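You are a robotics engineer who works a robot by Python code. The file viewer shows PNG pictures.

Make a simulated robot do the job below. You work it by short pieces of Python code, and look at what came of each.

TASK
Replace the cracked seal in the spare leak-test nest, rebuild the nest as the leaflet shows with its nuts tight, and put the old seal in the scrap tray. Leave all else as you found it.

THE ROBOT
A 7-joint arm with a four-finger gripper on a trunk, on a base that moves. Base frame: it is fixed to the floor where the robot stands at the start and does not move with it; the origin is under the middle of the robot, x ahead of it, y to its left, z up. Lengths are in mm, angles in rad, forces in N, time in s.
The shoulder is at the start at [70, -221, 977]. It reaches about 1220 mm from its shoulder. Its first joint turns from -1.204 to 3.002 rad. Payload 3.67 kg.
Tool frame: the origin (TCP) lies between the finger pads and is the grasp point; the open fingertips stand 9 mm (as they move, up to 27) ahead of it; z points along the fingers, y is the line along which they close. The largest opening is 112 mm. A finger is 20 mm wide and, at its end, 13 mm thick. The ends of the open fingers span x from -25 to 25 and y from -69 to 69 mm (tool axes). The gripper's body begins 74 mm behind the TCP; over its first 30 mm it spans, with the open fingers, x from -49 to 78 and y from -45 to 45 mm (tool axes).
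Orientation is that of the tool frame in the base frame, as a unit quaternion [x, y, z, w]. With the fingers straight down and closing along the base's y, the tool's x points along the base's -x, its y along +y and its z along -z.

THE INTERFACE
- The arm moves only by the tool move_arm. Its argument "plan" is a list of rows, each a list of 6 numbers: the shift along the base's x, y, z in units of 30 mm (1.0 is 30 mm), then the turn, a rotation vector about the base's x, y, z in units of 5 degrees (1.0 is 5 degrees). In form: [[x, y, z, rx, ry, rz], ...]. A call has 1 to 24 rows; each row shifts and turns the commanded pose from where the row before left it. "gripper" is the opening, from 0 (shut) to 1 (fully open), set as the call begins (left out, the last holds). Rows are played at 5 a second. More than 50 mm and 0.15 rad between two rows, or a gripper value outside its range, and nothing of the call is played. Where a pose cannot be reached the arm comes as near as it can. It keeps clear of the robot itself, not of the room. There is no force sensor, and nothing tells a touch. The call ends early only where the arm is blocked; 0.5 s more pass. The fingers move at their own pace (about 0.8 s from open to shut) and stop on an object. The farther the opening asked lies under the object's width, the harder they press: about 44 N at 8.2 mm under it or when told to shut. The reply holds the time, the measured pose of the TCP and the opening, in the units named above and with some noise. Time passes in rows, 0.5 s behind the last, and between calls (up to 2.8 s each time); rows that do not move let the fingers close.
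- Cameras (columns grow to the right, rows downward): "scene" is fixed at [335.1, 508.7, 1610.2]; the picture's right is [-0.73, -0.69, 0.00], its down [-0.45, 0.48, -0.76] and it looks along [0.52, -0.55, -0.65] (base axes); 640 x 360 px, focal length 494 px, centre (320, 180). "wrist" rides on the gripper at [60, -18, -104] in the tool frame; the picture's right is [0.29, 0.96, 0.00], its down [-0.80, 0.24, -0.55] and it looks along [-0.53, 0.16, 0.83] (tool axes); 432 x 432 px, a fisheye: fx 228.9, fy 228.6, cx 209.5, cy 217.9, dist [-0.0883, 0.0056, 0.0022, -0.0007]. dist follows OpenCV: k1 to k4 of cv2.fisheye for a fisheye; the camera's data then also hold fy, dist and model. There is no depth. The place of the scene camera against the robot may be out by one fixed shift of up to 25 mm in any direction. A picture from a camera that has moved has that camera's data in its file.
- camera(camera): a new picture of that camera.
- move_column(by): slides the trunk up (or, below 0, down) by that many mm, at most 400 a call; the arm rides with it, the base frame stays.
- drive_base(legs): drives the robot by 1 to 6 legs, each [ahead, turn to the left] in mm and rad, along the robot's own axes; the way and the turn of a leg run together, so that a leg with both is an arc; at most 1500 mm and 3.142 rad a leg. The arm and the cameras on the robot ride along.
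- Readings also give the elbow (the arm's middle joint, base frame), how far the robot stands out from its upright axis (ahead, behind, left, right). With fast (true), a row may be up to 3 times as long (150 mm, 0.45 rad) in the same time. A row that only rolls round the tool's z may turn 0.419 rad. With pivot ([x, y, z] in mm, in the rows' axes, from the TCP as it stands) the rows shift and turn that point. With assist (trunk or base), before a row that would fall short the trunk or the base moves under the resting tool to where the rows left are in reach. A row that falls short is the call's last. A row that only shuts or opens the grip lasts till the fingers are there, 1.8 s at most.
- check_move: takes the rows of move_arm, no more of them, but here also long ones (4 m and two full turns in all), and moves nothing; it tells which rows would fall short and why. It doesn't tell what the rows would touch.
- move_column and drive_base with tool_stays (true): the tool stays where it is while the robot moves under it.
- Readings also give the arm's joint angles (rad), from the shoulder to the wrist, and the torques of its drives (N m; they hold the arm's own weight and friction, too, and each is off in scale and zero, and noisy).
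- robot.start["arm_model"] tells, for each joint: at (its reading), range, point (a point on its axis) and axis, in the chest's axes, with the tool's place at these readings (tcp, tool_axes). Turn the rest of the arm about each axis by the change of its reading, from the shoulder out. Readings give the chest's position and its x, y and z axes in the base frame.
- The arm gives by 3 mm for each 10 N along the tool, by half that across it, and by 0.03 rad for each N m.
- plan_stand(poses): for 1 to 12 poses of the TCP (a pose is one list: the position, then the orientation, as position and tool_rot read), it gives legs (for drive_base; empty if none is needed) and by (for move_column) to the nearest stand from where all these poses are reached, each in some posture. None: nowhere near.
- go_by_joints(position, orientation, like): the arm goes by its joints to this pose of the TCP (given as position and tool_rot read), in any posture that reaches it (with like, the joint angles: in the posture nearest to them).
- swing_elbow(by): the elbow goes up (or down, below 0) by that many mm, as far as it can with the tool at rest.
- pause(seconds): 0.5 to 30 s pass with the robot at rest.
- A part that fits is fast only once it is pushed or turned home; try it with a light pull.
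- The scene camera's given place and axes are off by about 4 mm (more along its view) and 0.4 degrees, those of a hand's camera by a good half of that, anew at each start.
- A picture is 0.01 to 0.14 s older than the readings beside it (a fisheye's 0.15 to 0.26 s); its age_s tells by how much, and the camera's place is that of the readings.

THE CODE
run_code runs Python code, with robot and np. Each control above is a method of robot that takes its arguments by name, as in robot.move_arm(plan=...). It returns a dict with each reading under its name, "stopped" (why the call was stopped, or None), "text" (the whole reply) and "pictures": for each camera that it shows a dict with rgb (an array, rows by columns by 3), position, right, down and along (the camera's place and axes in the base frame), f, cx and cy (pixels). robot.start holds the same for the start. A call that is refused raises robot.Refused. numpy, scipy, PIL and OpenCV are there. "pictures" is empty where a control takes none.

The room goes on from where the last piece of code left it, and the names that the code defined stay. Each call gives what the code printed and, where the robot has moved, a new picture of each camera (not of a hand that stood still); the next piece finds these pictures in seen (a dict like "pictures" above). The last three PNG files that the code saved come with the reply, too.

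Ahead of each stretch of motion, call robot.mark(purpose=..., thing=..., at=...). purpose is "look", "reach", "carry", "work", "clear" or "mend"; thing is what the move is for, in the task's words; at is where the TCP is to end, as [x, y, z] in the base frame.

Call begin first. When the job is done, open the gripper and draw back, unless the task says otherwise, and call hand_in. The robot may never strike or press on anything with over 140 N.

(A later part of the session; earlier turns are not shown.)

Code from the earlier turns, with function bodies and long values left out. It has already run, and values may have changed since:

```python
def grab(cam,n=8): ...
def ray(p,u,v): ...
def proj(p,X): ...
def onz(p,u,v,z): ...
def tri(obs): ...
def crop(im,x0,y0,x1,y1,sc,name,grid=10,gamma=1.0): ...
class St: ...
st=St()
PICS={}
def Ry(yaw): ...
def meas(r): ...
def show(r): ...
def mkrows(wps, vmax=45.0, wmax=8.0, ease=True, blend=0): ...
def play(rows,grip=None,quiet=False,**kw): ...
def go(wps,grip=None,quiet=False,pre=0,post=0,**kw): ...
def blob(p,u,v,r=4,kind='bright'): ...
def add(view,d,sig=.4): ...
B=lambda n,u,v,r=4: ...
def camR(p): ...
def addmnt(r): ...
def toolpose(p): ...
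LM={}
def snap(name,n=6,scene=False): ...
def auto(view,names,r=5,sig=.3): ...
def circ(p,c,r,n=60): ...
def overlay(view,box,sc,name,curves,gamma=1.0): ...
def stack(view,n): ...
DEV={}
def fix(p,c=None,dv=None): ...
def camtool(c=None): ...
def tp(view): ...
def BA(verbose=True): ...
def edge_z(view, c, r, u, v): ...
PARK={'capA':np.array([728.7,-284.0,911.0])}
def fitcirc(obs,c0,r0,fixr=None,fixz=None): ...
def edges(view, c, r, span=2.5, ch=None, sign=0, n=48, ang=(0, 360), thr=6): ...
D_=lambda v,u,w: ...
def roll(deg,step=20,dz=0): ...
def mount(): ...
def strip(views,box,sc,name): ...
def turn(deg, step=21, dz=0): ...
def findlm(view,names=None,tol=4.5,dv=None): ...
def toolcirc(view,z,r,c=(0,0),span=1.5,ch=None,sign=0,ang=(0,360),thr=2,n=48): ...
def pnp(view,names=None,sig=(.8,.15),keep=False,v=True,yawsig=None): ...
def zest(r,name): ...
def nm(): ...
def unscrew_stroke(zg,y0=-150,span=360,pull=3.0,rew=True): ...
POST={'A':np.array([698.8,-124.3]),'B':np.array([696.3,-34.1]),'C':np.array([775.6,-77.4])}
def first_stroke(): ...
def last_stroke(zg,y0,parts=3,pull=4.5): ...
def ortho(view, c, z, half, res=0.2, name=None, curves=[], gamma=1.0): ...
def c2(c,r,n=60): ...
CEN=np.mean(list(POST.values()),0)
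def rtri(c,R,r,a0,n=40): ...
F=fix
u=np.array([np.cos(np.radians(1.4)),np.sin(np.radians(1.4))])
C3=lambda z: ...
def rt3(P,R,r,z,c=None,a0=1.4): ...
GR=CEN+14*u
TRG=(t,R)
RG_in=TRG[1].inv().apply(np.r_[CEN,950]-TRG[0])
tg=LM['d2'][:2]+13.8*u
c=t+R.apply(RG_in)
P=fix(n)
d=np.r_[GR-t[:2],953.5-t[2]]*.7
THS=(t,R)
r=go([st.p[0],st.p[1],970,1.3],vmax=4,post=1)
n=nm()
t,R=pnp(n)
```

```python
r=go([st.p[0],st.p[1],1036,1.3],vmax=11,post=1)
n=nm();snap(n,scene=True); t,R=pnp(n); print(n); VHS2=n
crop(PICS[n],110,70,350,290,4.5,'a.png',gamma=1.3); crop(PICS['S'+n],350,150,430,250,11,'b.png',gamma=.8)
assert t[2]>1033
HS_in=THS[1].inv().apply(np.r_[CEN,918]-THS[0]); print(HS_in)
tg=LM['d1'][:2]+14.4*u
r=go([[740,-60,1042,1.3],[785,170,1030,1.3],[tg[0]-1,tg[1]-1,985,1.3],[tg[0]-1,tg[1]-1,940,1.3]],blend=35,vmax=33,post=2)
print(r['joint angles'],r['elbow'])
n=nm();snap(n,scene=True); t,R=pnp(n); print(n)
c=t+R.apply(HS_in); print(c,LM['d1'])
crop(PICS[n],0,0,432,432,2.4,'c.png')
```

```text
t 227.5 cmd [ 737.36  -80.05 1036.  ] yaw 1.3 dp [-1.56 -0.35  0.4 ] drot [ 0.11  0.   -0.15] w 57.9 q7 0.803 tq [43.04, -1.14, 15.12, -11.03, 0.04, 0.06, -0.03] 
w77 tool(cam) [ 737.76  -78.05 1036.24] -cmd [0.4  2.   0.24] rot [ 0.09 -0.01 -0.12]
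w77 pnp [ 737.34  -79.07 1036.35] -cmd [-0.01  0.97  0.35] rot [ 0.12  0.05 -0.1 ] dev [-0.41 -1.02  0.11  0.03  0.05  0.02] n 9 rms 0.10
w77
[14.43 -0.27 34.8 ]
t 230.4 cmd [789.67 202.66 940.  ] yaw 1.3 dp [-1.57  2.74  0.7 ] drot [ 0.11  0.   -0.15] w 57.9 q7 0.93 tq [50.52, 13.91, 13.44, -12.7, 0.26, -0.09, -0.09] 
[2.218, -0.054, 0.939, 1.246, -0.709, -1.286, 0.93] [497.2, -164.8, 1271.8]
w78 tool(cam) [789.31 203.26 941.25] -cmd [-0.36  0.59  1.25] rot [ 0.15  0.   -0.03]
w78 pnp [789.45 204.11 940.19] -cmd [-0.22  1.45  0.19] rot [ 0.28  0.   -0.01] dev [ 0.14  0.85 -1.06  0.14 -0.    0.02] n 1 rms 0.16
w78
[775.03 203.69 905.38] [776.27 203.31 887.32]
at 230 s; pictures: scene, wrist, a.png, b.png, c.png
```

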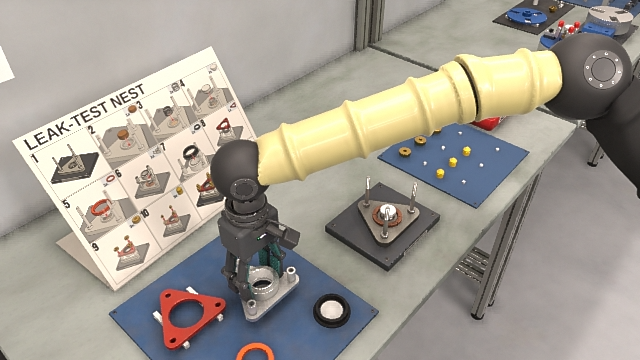

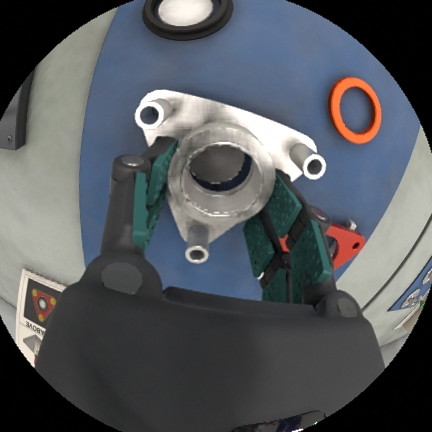

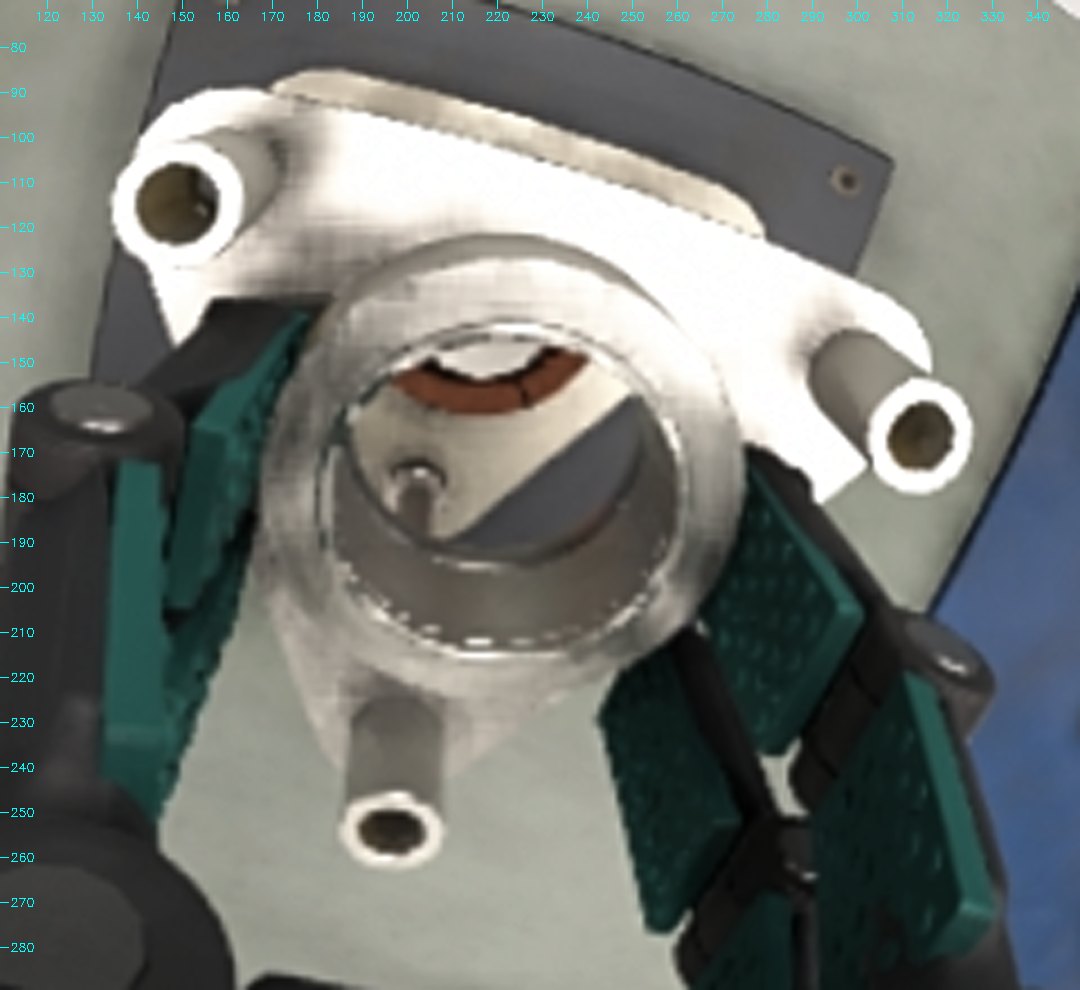

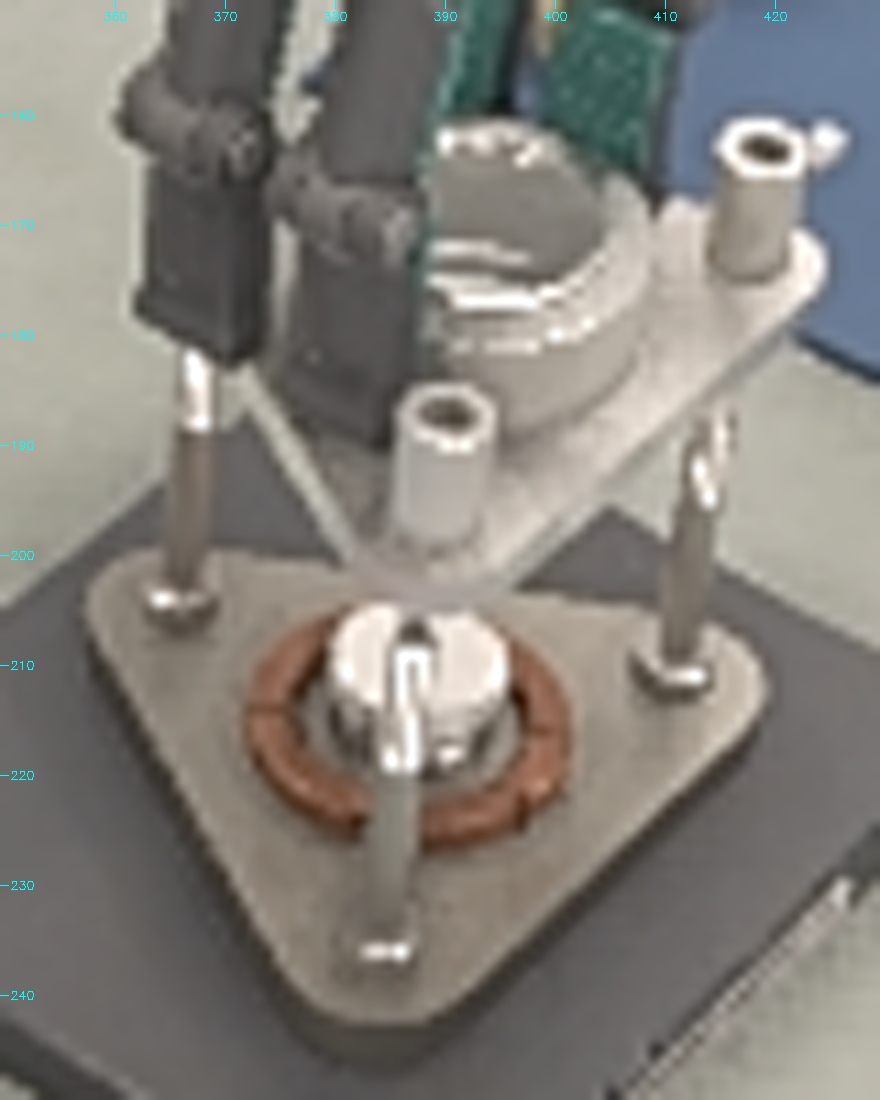

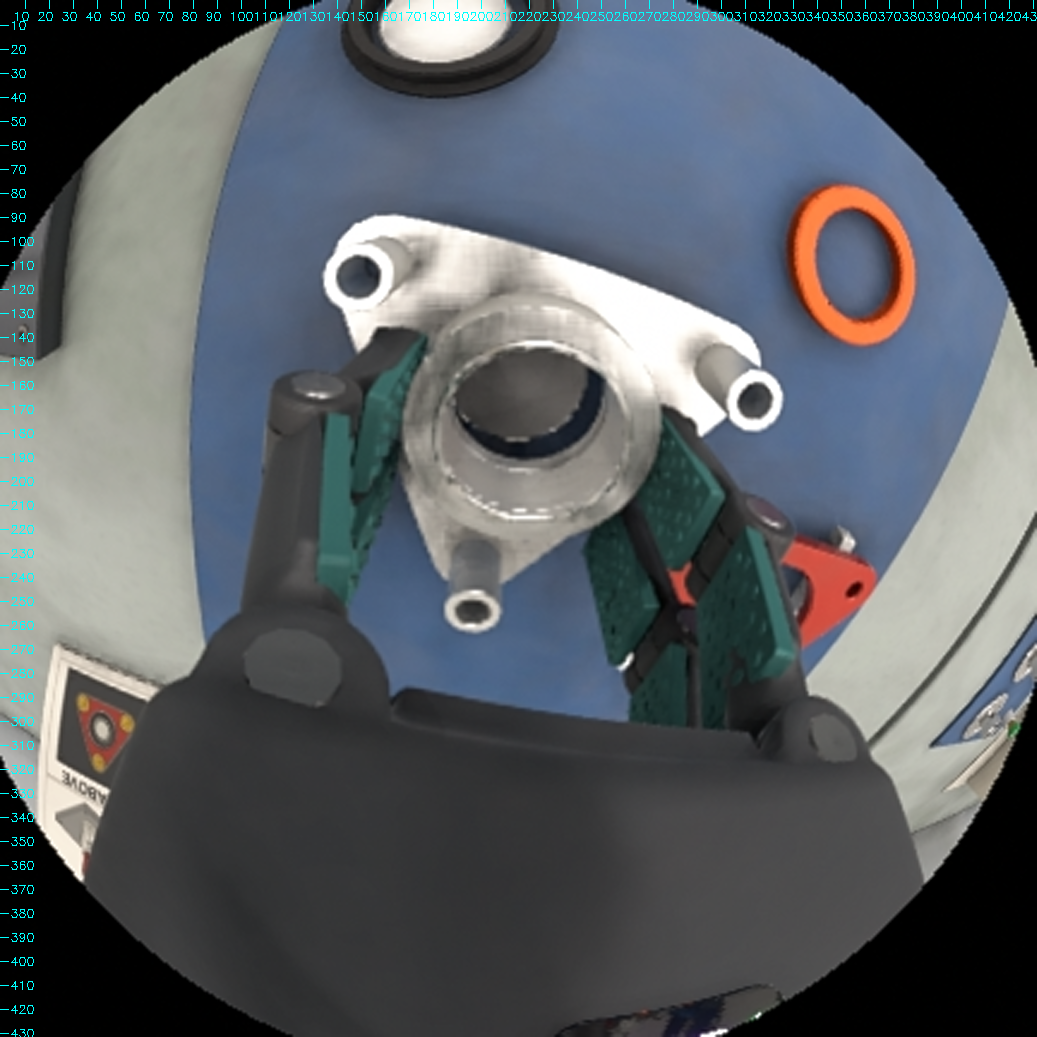

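```python
for v in ['w63','w64','w65']: DEV.pop(v,None)
ob=[(v,edges(v,LM['d1'],20,4,ch=(1,0,0),sign=-1,thr=15)) for v in ['w63','w64','w65','w47','w14','S0']]
for o in ob: print(o[0],fitcirc([o],LM['d1'],20,fixz=887.5))
ob=[(v,edges(v,LM['d2'],20,4,ch=(1,0,0),sign=-1,thr=15)) for v in ['w47','w14','S0']]
for o in ob: print('d2',o[0],fitcirc([o],LM['d2'],20,fixz=887.5))
crop(PICS['w64'],330,35,405,120,9,'a.png',gamma=1.5)
ortho('w78',LM['d1'],887.5,40,.1,'b.png',[c2(LM['d1'],19.5),c2(c,20)],gamma=.7)
crop(PICS['Sw78'],345,165,435,255,12,'c.png',gamma=.8)
```

```text
w63 (array([776.83, 202.1 , 887.32,  21.76]), np.float64(0.35381430687425913))
w64 (array([778.11, 201.81, 887.32,  21.57]), np.float64(0.2679756144750322))
w65 (array([777.65, 202.93, 887.32,  21.39]), np.float64(0.204316903818365))
w47 (array([776.42, 204.31, 887.32,  22.04]), np.float64(0.33553895827765556))
w14 (array([776.41, 204.29, 887.32,  21.75]), np.float64(0.30186251468866104))
S0 (array([776.39, 203.1 , 887.32,  22.05]), np.float64(0.18920290803546458))
d2 w47 (array([667.74, 145.97, 887.27,  19.56]), np.float64(0.24052986378778973))
d2 w14 (array([667.75, 145.85, 887.27,  19.62]), np.float64(0.21723929505865983))
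d2 S0 (array([667.86, 145.36, 887.27,  19.85]), np.float64(0.1473428502023267))
at 230 s; pictures: a.png, b.png, c.png
```

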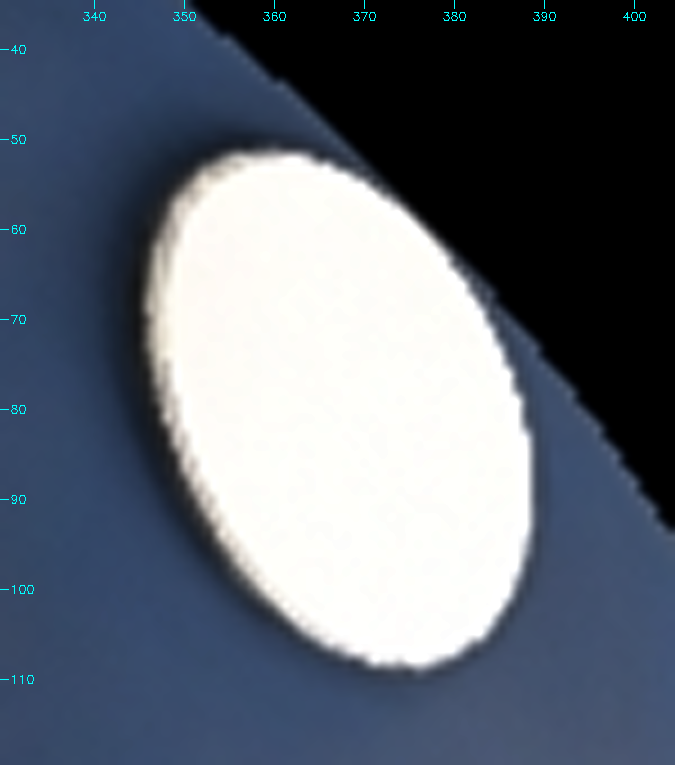

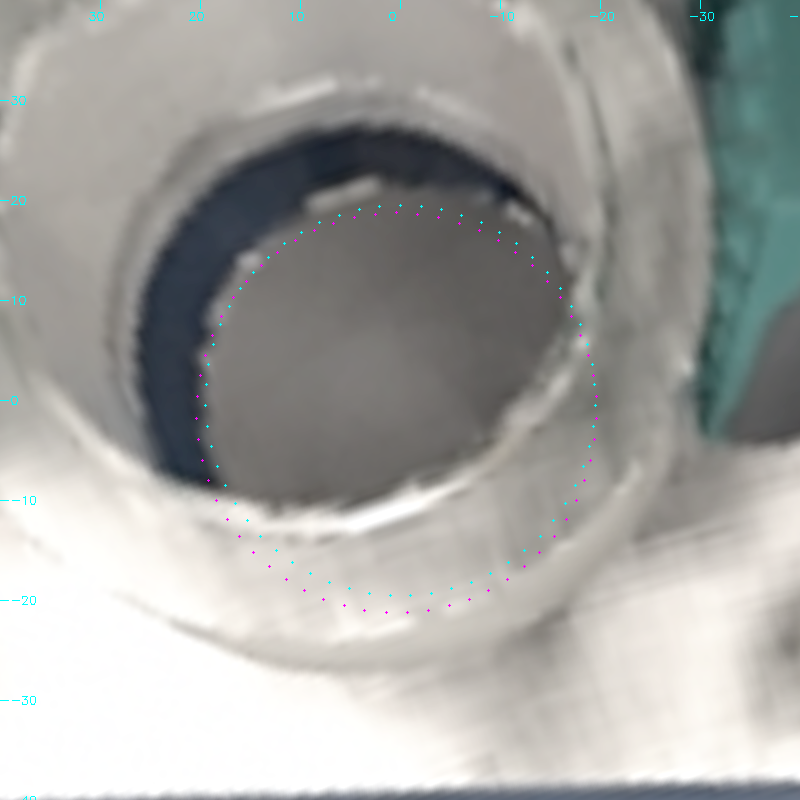

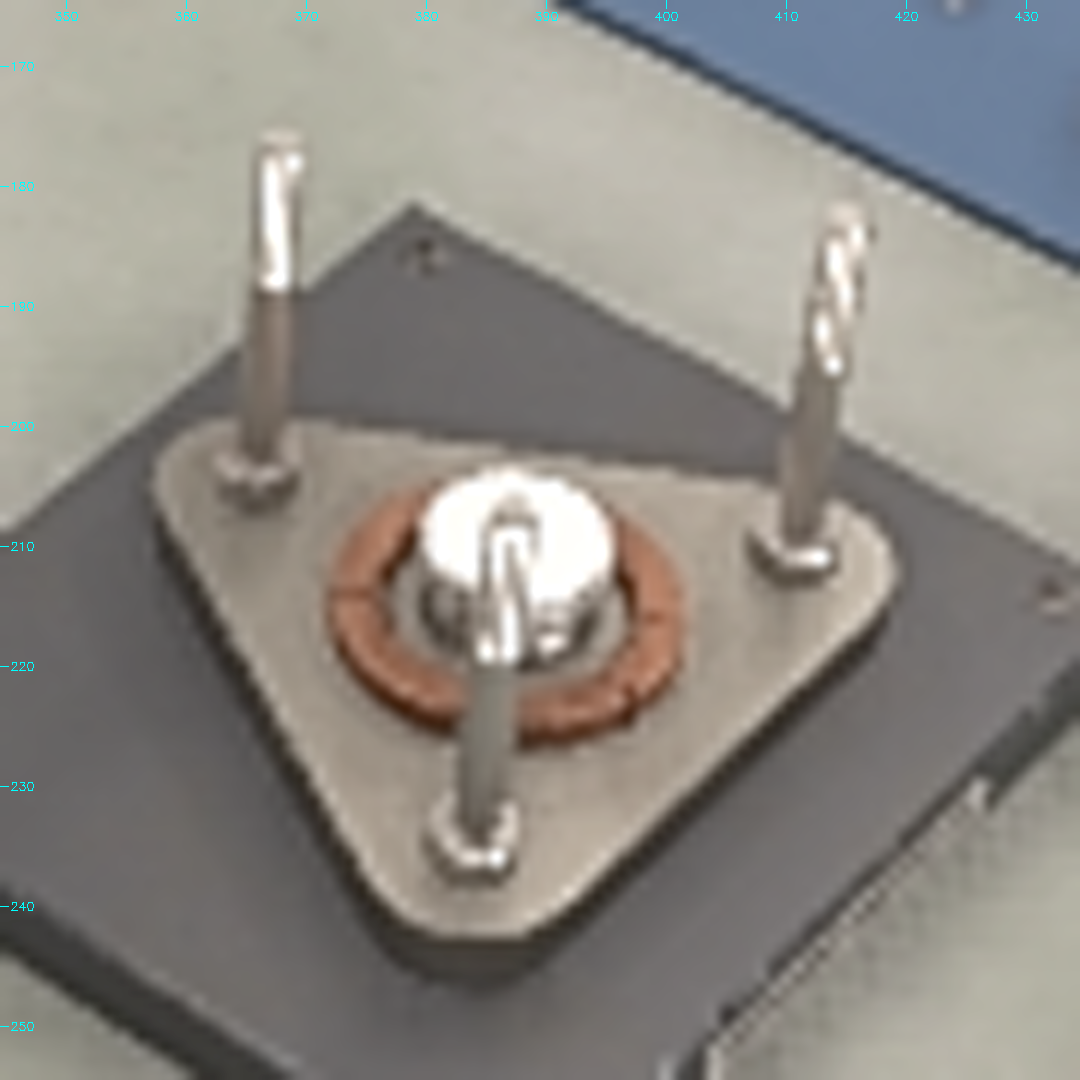

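```python
robot.mark(purpose='carry',thing='housing',at=[872,197,920])
r=go([[872,196,938,1.3],[872,196,926,1.3]],blend=15,vmax=28)
r=go([872,196,917.5,1.3],vmax=4,post=1)
n=nm();snap(n,scene=True); t,R=pnp(n); print(n); PARK['hous']=t; PARK['hous_cmd']=st.p.copy()
crop(PICS[n],110,70,350,290,4.5,'a.png',gamma=1.3)
# seal and plunger in the nest
P=fix('Sw78')
overlay('Sw78',(350,175,425,252),14,'b.png',[circ(P,C3(918),28.5),circ(P,C3(918),20.5),circ(P,C3(912),28.5),circ(P,C3(932),15.5),rt3(P,52.1,16,912)],gamma=.8)
```

```text
t 231.9 cmd [872. 196. 926.] yaw 1.3 dp [0.6 2.4 0.9] drot [ 0.11  0.   -0.15] w 57.9 q7 0.789 tq [55.24, 13.47, 11.88, -12.48, 0.23, 0.06, 0.06] 
t 233.0 cmd [872.  196.  917.5] yaw 1.3 dp [-0.7  0.9  3.7] drot [ 0.11  0.12 -0.15] w 57.9 q7 0.789 tq [49.86, 10.24, 10.83, -9.73, 0.49, -0.21, 0.17] 
w79 tool(cam) [872.5  198.24 921.17] -cmd [0.5  2.24 3.67] rot [ 0.12  0.17 -0.  ]
w79 pnp [872.05 198.18 921.27] -cmd [0.05 2.18 3.77] rot [0.12 0.18 0.  ] dev [-0.45 -0.06  0.1  -0.    0.01  0.  ] n 1 rms 0.03
w79
at 233 s; pictures: scene, wrist, a.png, b.png
```

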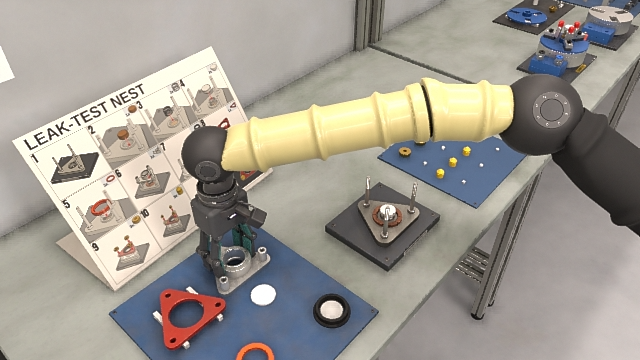

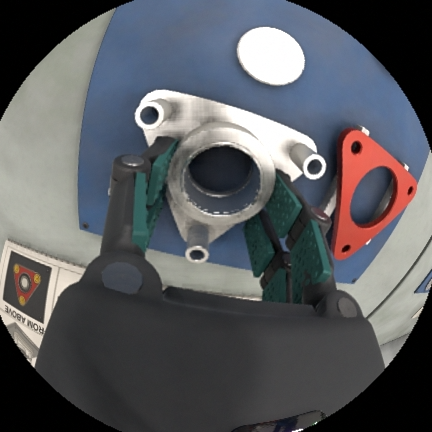

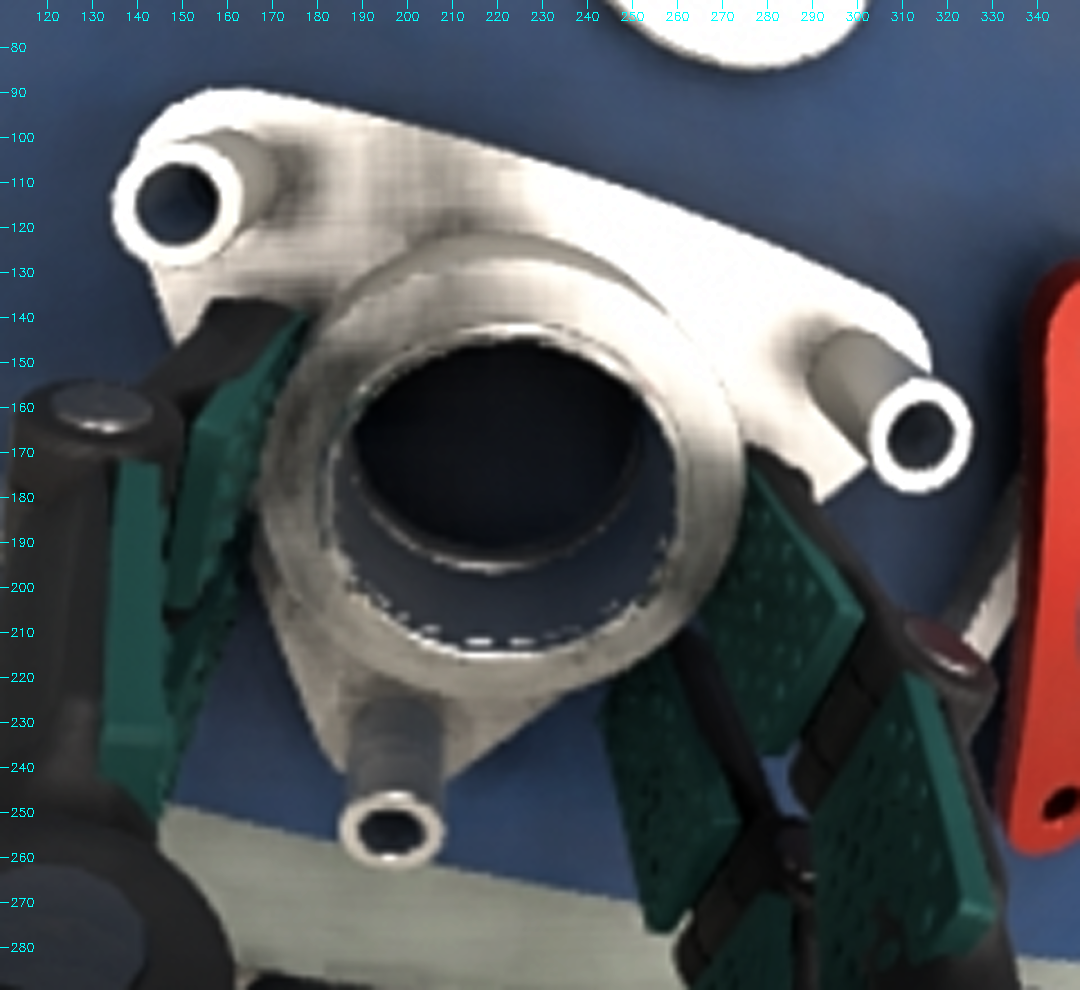

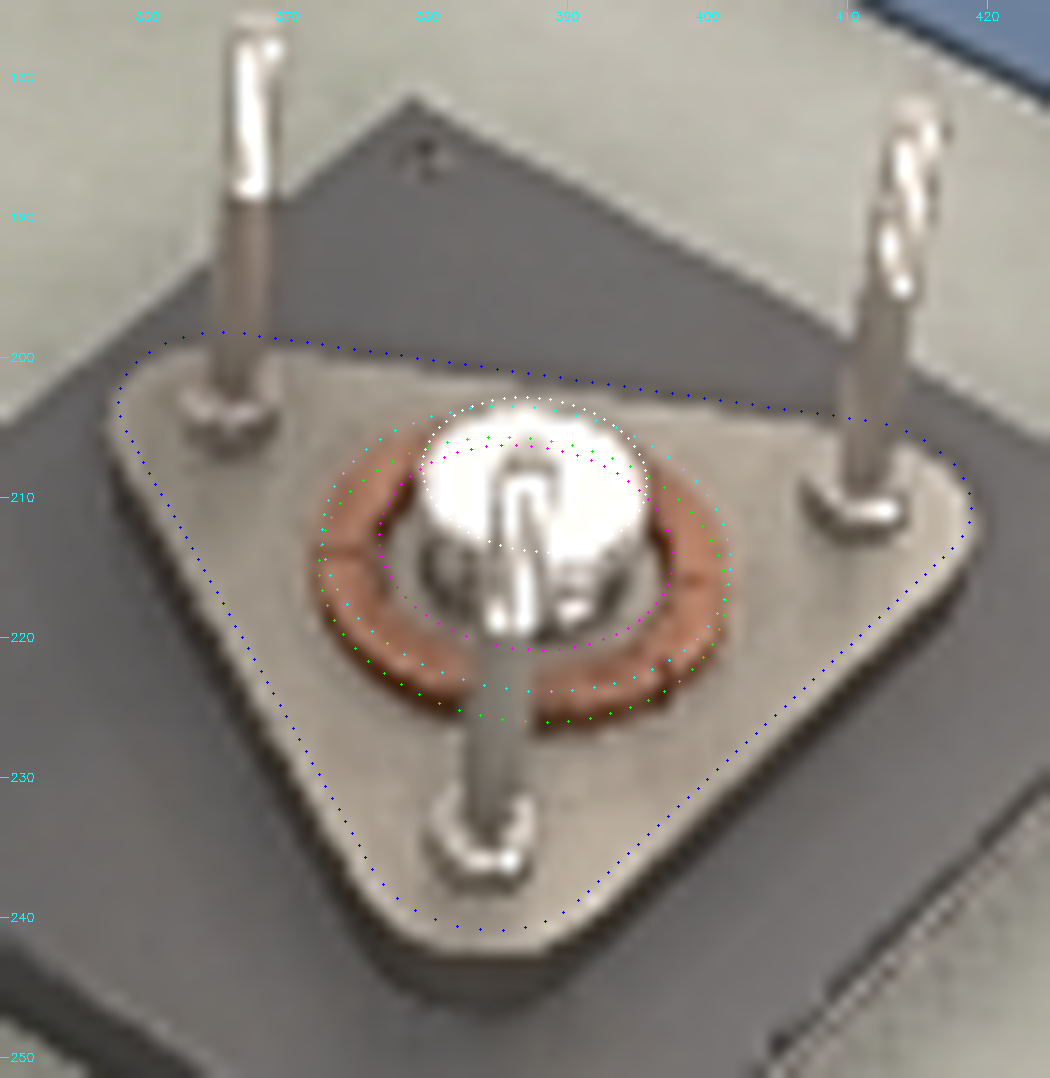

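```python
robot.mark(purpose='clear',thing='housing',at=[872,198,975])
r=play([[0,0,2.5/30,0,0,0],[0]*6,[0,0,.3,0,0,0],[0,0,.6,0,0,0],[0,0,.6,0,0,0]],grip=74)
n=nm();snap(n,3); PARK['hous_view']=n; crop(PICS[n],110,70,350,290,4,'a.png',gamma=1.3)
robot.mark(purpose='reach',thing='cracked seal',at=[737.5,-78.3,936])
r=go([[855,165,1025,1.3],[750,-50,1035,1.3],[736.9,-80,1016,1.3]],blend=45,vmax=42,post=2)
n=nm();snap(n,scene=True); t,R=pnp(n); print(n); VSL=n
P=fix(n)
overlay(n,(160,85,280,205),9,'b.png',[circ(P,C3(916.5),28.5),circ(P,C3(916.5),20.5),circ(P,C3(931),15.5),rt3(P,52.1,16,909.5)],gamma=1)
crop(PICS[n],170,95,260,185,12,'c.png')
```

```text
t 234.5 cmd [872. 196. 965.] yaw 1.3 dp [-0.4  1.4 -0.6] drot [ 0.11  0.12 -0.15] w 74.1 q7 0.777 tq [52.75, 13.27, 10.88, -11.47, 0.11, -0.08, 0.07] 
w80 tool(cam) [873.01 198.41 965.92] -cmd [1.01 2.41 0.92] rot [ 0.13  0.02 -0.15]
t 237.0 cmd [ 736.9  -80.  1016. ] yaw 1.3 dp [-0.3  1.3  0.4] drot [ 0.11  0.12 -0.15] w 74.1 q7 0.81 tq [40.57, -1.12, 15.14, -10.47, 0.22, -0.1, -0.02] 
w81 tool(cam) [ 738.43  -79.49 1016.3 ] -cmd [1.53 0.51 0.3 ] rot [0.14 0.14 0.04]
w81 pnp [ 738.14  -78.96 1016.75] -cmd [1.24 1.04 0.75] rot [ 0.24  0.1  -0.03] dev [-0.29  0.52  0.45  0.1  -0.04 -0.07] n 10 rms 0.12
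w81
at 237 s; pictures: scene, wrist, a.png, b.png, c.png
```

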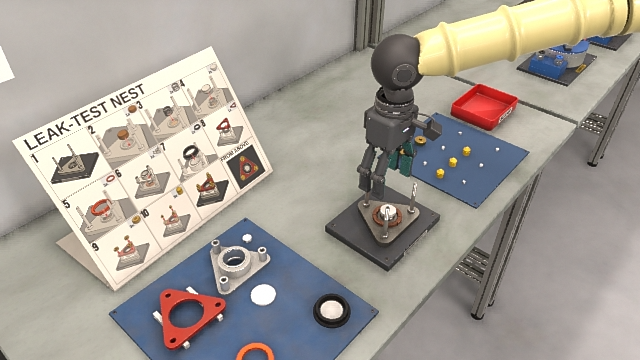

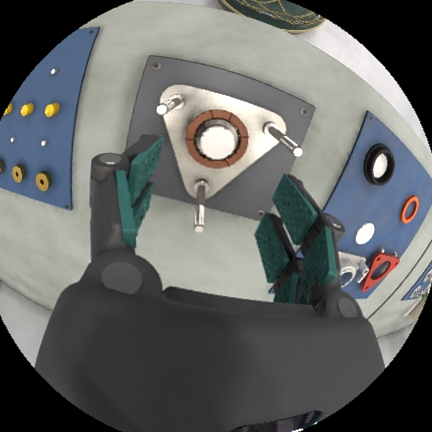

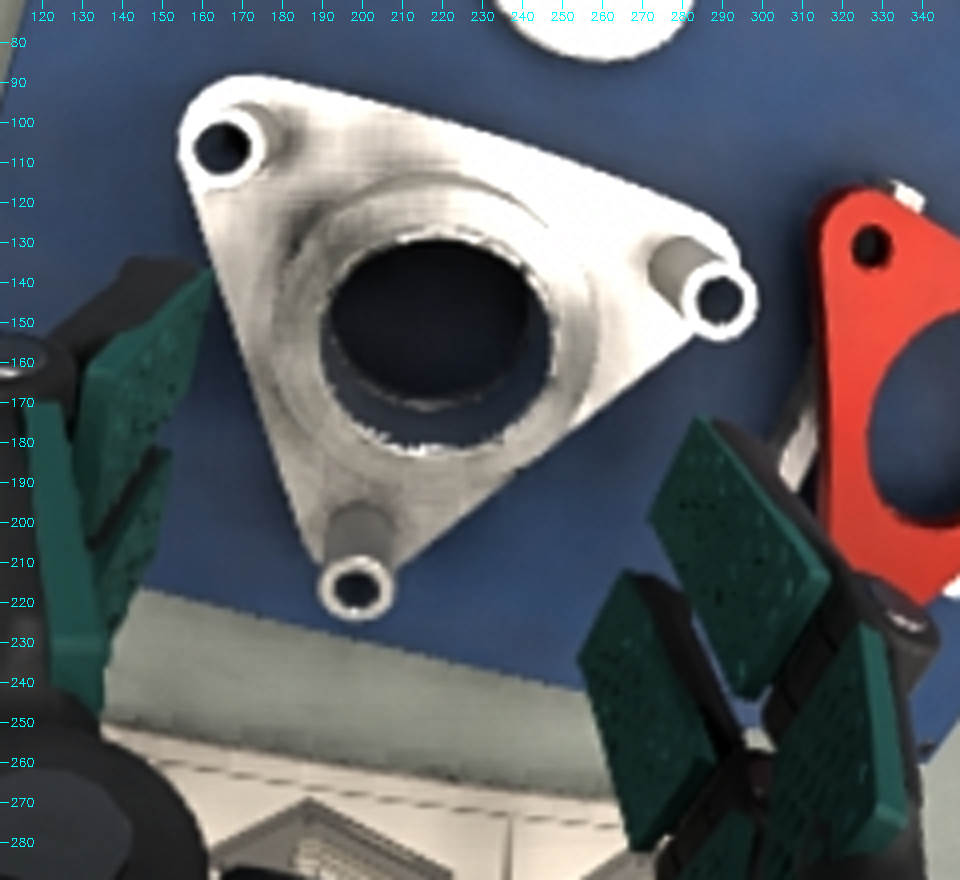

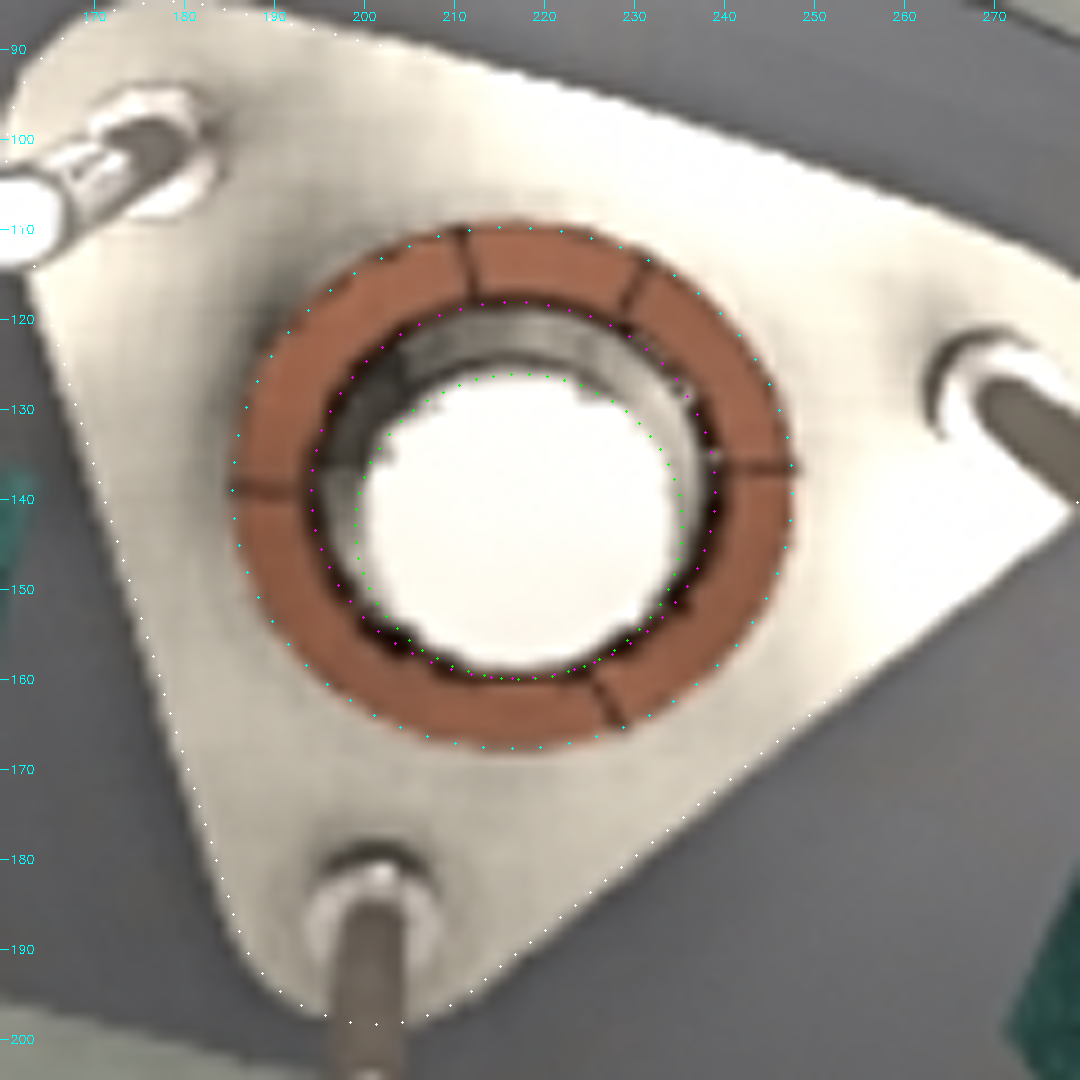

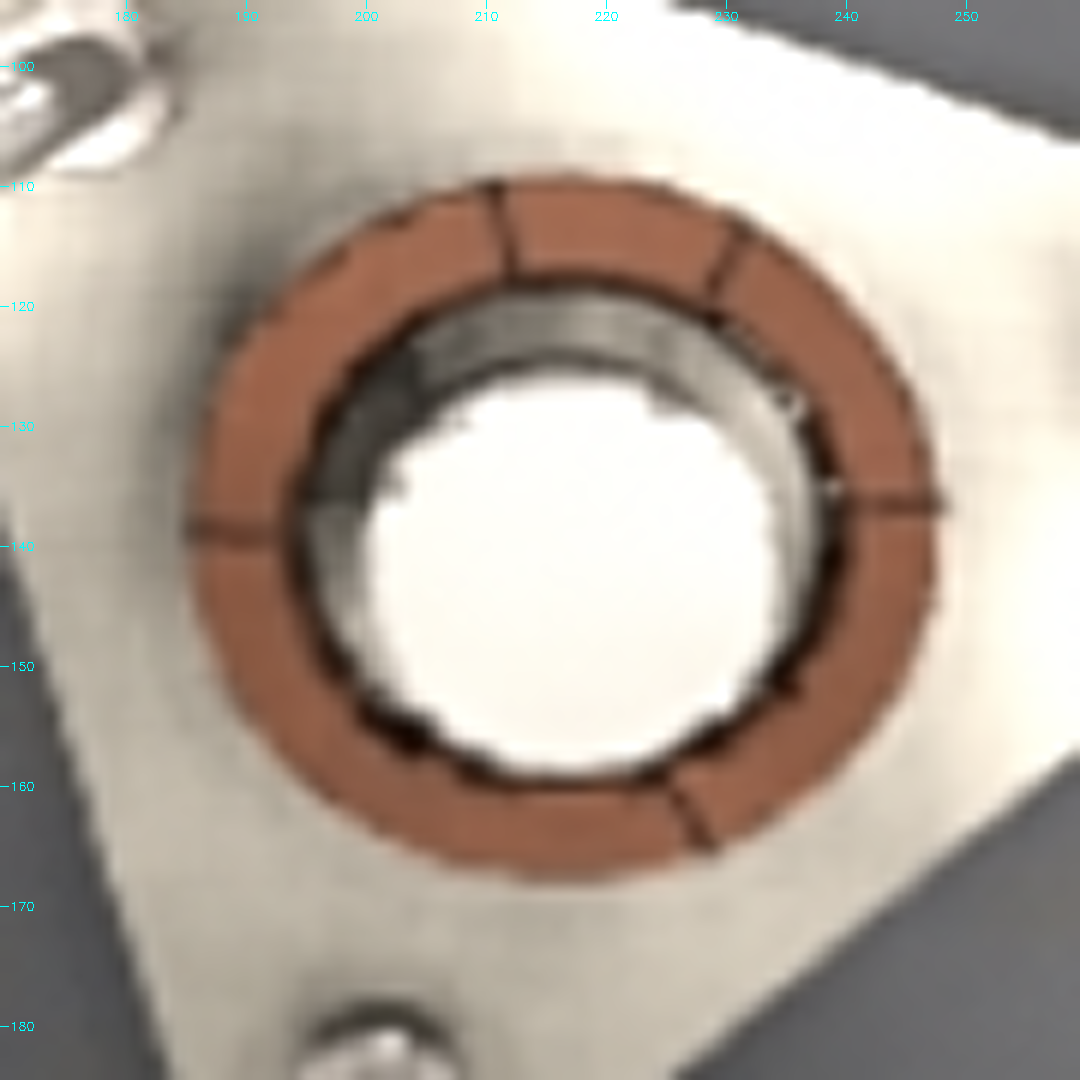

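```python
r=go([[736.6,-79.7,985,1.3],[736.6,-79.7,945,1.3]],vmax=18,grip=70)
n=nm();snap(n,3); t,R=pnp(n); print(t[:2]-GR)
assert np.abs(t[:2]-GR).max()<2.5
d=(GR-t[:2])*.7
r=go([st.p[0]+d[0],st.p[1]+d[1],935.3,1.3],vmax=6,quiet=True)
r=play([[0]*6]*3,grip=50)
n=nm();snap(n,scene=True); t,R=pnp(n); print(n); VOS=n; TOS=(t,R)
crop(PICS[n],130,90,310,250,6,'a.png')
assert 52<r['grip_width']<59
robot.mark(purpose='carry',thing='cracked seal',at=[737.5,-78.3,1030])
r=go([st.p[0],st.p[1],948,1.3],vmax=4,post=1)
n=nm();snap(n,scene=True); t,R=pnp(n); print(n)
crop(PICS[n],130,90,310,250,6,'b.png'); crop(PICS['S'+n],350,165,430,250,12,'c.png',gamma=.8)
```

```text
t 238.4 cmd [736.6 -79.7 945. ] yaw 1.3 dp [-0.9 -0.4  0.4] drot [ 0.11  0.12 -0.15] w 69.5 q7 0.846 tq [42.68, -0.08, 15.33, -9.37, 0.26, -0.12, 0.01] 
w82 tool(cam) [736.28 -78.63 946.4 ] -cmd [-0.32  1.07  1.4 ] rot [ 0.12  0.14 -0.07]
w82 pnp [737.03 -79.36 946.97] -cmd [0.43 0.34 1.97] rot [0.2  0.14 0.01] dev [ 0.75 -0.73  0.58  0.07 -0.    0.08] n 3 rms 0.33
[-0.53 -1.1 ]
t 240.4 cmd [736.97 -78.93 935.3 ] yaw 1.3 dp [-0.57  0.93  1.3 ] drot [ 0.11  0.12 -0.15] w 55.8 q7 0.85 tq [42.04, -0.07, 14.56, -8.8, 0.08, 0.1, -0.07] 
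w83 tool(cam) [737.5  -77.47 935.9 ] -cmd [0.52 1.46 0.6 ] rot [ 0.1   0.13 -0.07]
w83 pnp [737.72 -77.99 935.45] -cmd [0.74 0.94 0.15] rot [ 0.19  0.18 -0.04] dev [ 0.22 -0.52 -0.45  0.09  0.05  0.03] n 4 rms 0.37
w83
t 241.7 cmd [736.97 -78.93 948.  ] yaw 1.3 dp [-0.97  1.43  1.4 ] drot [ 0.23  0.12 -0.15] w 55.8 q7 0.841 tq [42.41, -0.82, 14.6, -10.79, 0.1, -0.05, -0.06] 
w84 tool(cam) [737.24 -78.57 948.93] -cmd [0.27 0.35 0.93] rot [0.21 0.14 0.03]
w84 pnp [737.35 -78.23 947.87] -cmd [ 0.38  0.69 -0.13] rot [0.26 0.13 0.07] dev [ 0.11  0.34 -1.05  0.05 -0.01  0.04] n 4 rms 0.25
w84
at 242 s; pictures: scene, wrist, a.png, b.png, c.png
```

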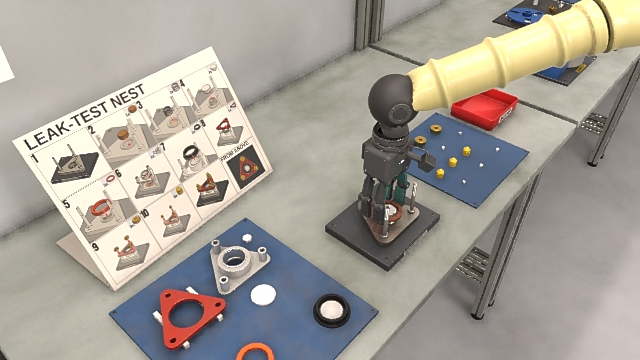

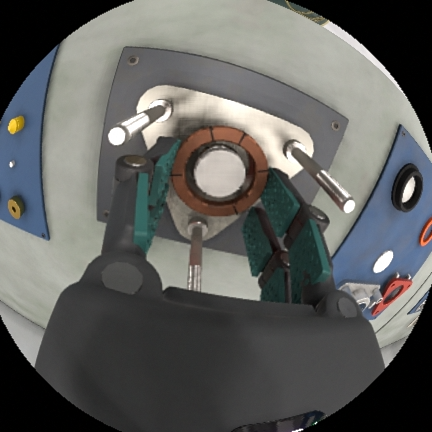

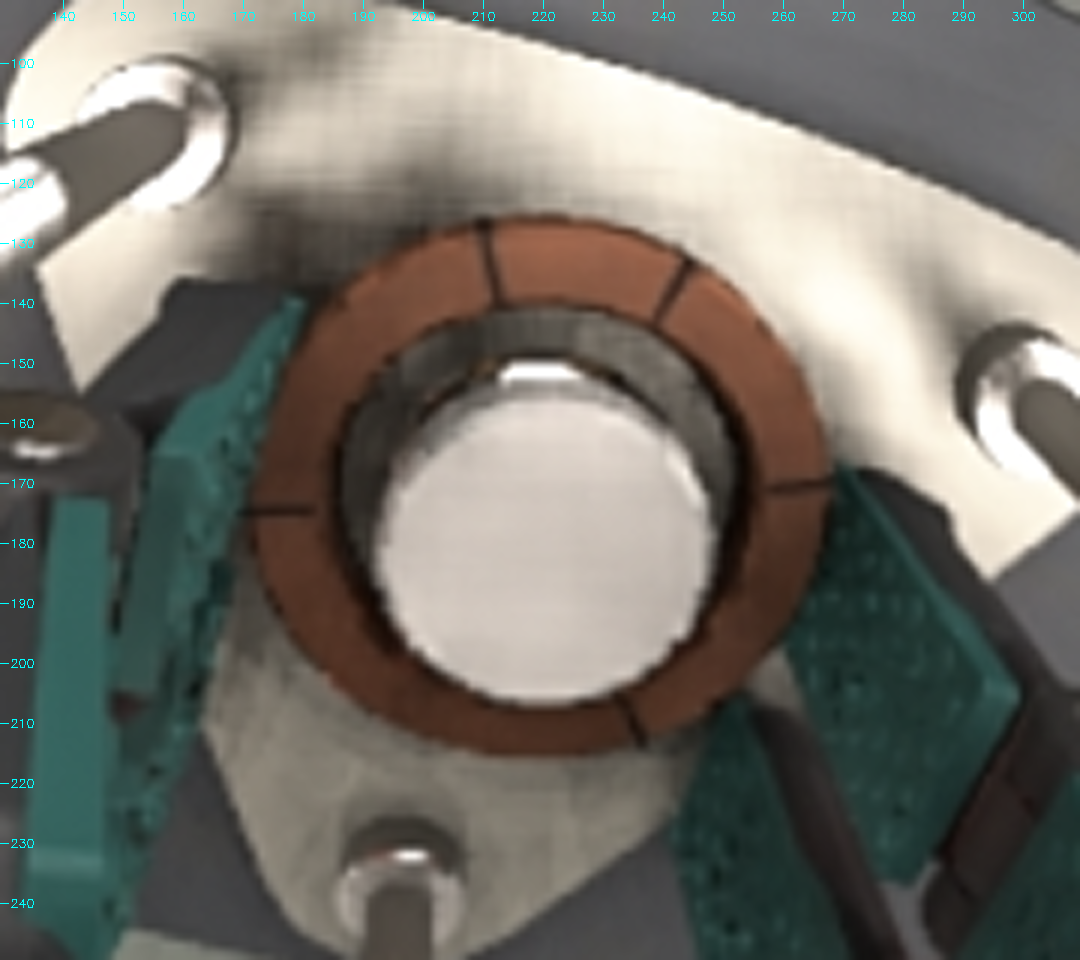

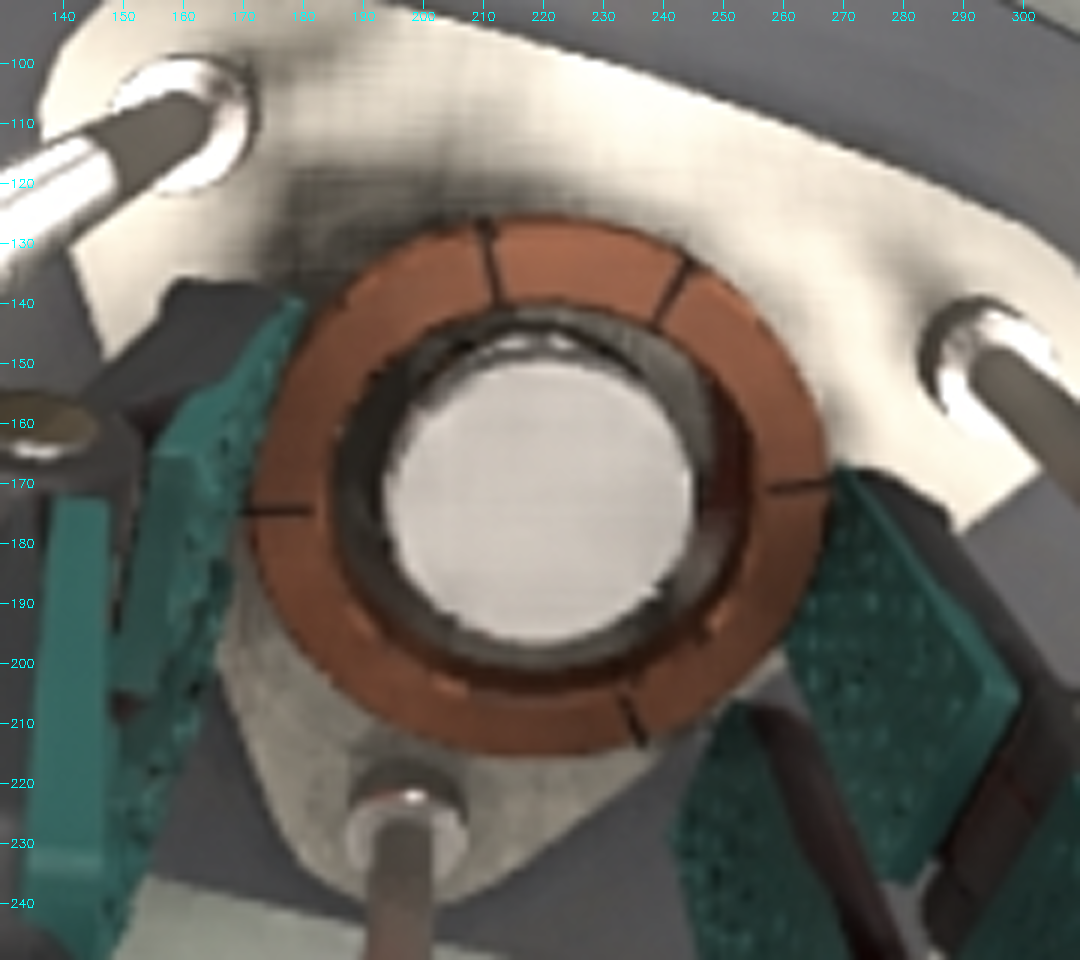

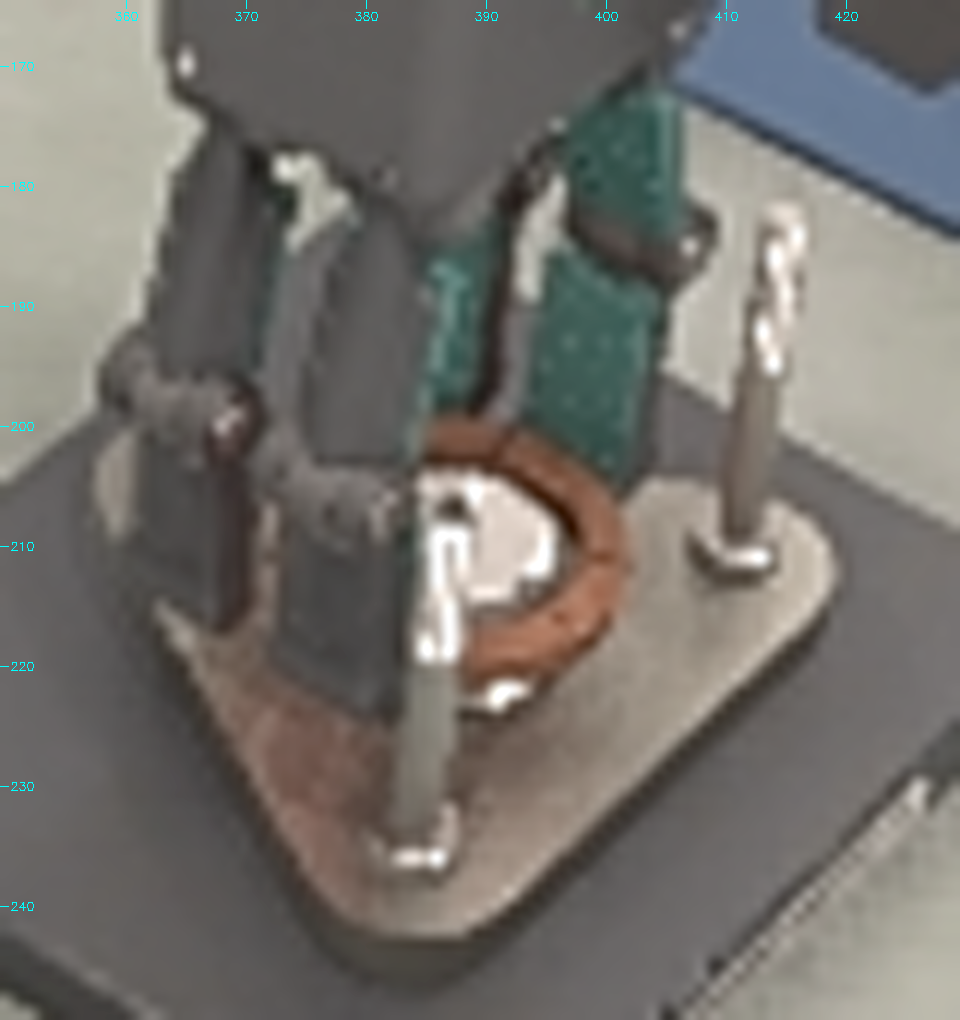

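```python
print(tri([(F('S0'),490.5,121),(F('w0'),268,273)]),tri([(F('S0'),517,98),(F('w0'),187,260.5),(F('w1'),35,178)]),tri([(F('S0'),478,83.5),(F('w1'),41.5,232.5)]))
TC=np.mean([onz(F('S0'),a,b,917) for a,b in [(451.5,104.5),(478,83.5),(517.5,98),(490.5,121)]],0); print(TC,[onz(F('S0'),a,b,917) for a,b in [(451.5,104.5),(478,83.5),(517.5,98),(490.5,121)]])
r=go([st.p[0],st.p[1],1028,1.3],vmax=18,post=1)
n=nm();snap(n,scene=True); t,R=pnp(n); print(n); VEMP=n
crop(PICS['S'+n],350,175,425,250,13,'a.png',gamma=.9)
robot.mark(purpose='carry',thing='cracked seal',at=[TC[0]+7,TC[1],912])
r=go([[742,-110,1035,1.3],[TC[0]+4,TC[1]+40,1020,1.3],[TC[0]+7,TC[1],965,1.3]],blend=50,vmax=42,post=1)
print(r['joint angles'],r['elbow'])
n=nm();snap(n,scene=True); t,R=pnp(n); print(n)
ortho(n,TC,917,100,.25,'b.png',[c2(t[:2]-14*u,28.5)])
crop(PICS['S'+n],430,40,540,140,9,'c.png')
```

```text
(array([ 741.25, -525.82,  908.83]), [array([0., 0.]), array([-0. ,  0.1])]) (array([ 744.24, -671.  ,  909.82]), [array([-0.4,  0. ]), array([ 0.8, -1.4]), array([-1. ,  0.9])]) (array([ 858.55, -669.84,  910.55]), [array([-0. , -0.3]), array([ 0.2, -0.3])])
[ 793.89 -586.29  917.  ] [array([ 847.74, -513.9 ,  917.  ]), array([ 852.8 , -657.34,  917.  ]), array([ 738.37, -660.33,  917.  ]), array([ 736.66, -513.59,  917.  ])]
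t 243.6 cmd [ 736.97  -78.93 1028.  ] yaw 1.3 dp [-0.67  1.33  0.3 ] drot [ 0.11  0.12 -0.15] w 55.8 q7 0.806 tq [40.89, -0.86, 14.68, -10.88, 0.03, 0.12, -0.02] 
w85 tool(cam) [ 736.46  -78.15 1028.37] -cmd [-0.51  0.78  0.37] rot [ 0.21  0.2  -0.04]
w85 pnp [ 736.9   -77.31 1028.68] -cmd [-0.07  1.62  0.68] rot [ 0.23  0.14 -0.05] dev [ 0.44  0.84  0.31  0.02 -0.06 -0.01] n 9 rms 0.10
w85
t 246.9 cmd [ 800.89 -586.29  965.  ] yaw 1.3 dp [-2.99  0.09  0.  ] drot [ 0.11  0.12 -0.15] w 55.8 q7 0.113 tq [38.85, -22.0, 17.13, -6.76, 0.06, -0.02, 0.05] 
[2.402, 0.909, 0.625, 1.299, -1.052, -1.494, 0.113] [319.6, -616.3, 1206.5]
w86 tool(cam) [ 800.38 -585.98  965.71] -cmd [-0.51  0.31  0.71] rot [ 0.12  0.13 -0.02]
w86 pnp [ 800.5  -586.94  964.94] -cmd [-0.39 -0.65 -0.06] rot [ 0.11  0.11 -0.06] dev [ 0.12 -0.96 -0.77 -0.01 -0.02 -0.04] n 6 rms 0.20
w86
at 247 s; pictures: scene, wrist, a.png, b.png, c.png
```

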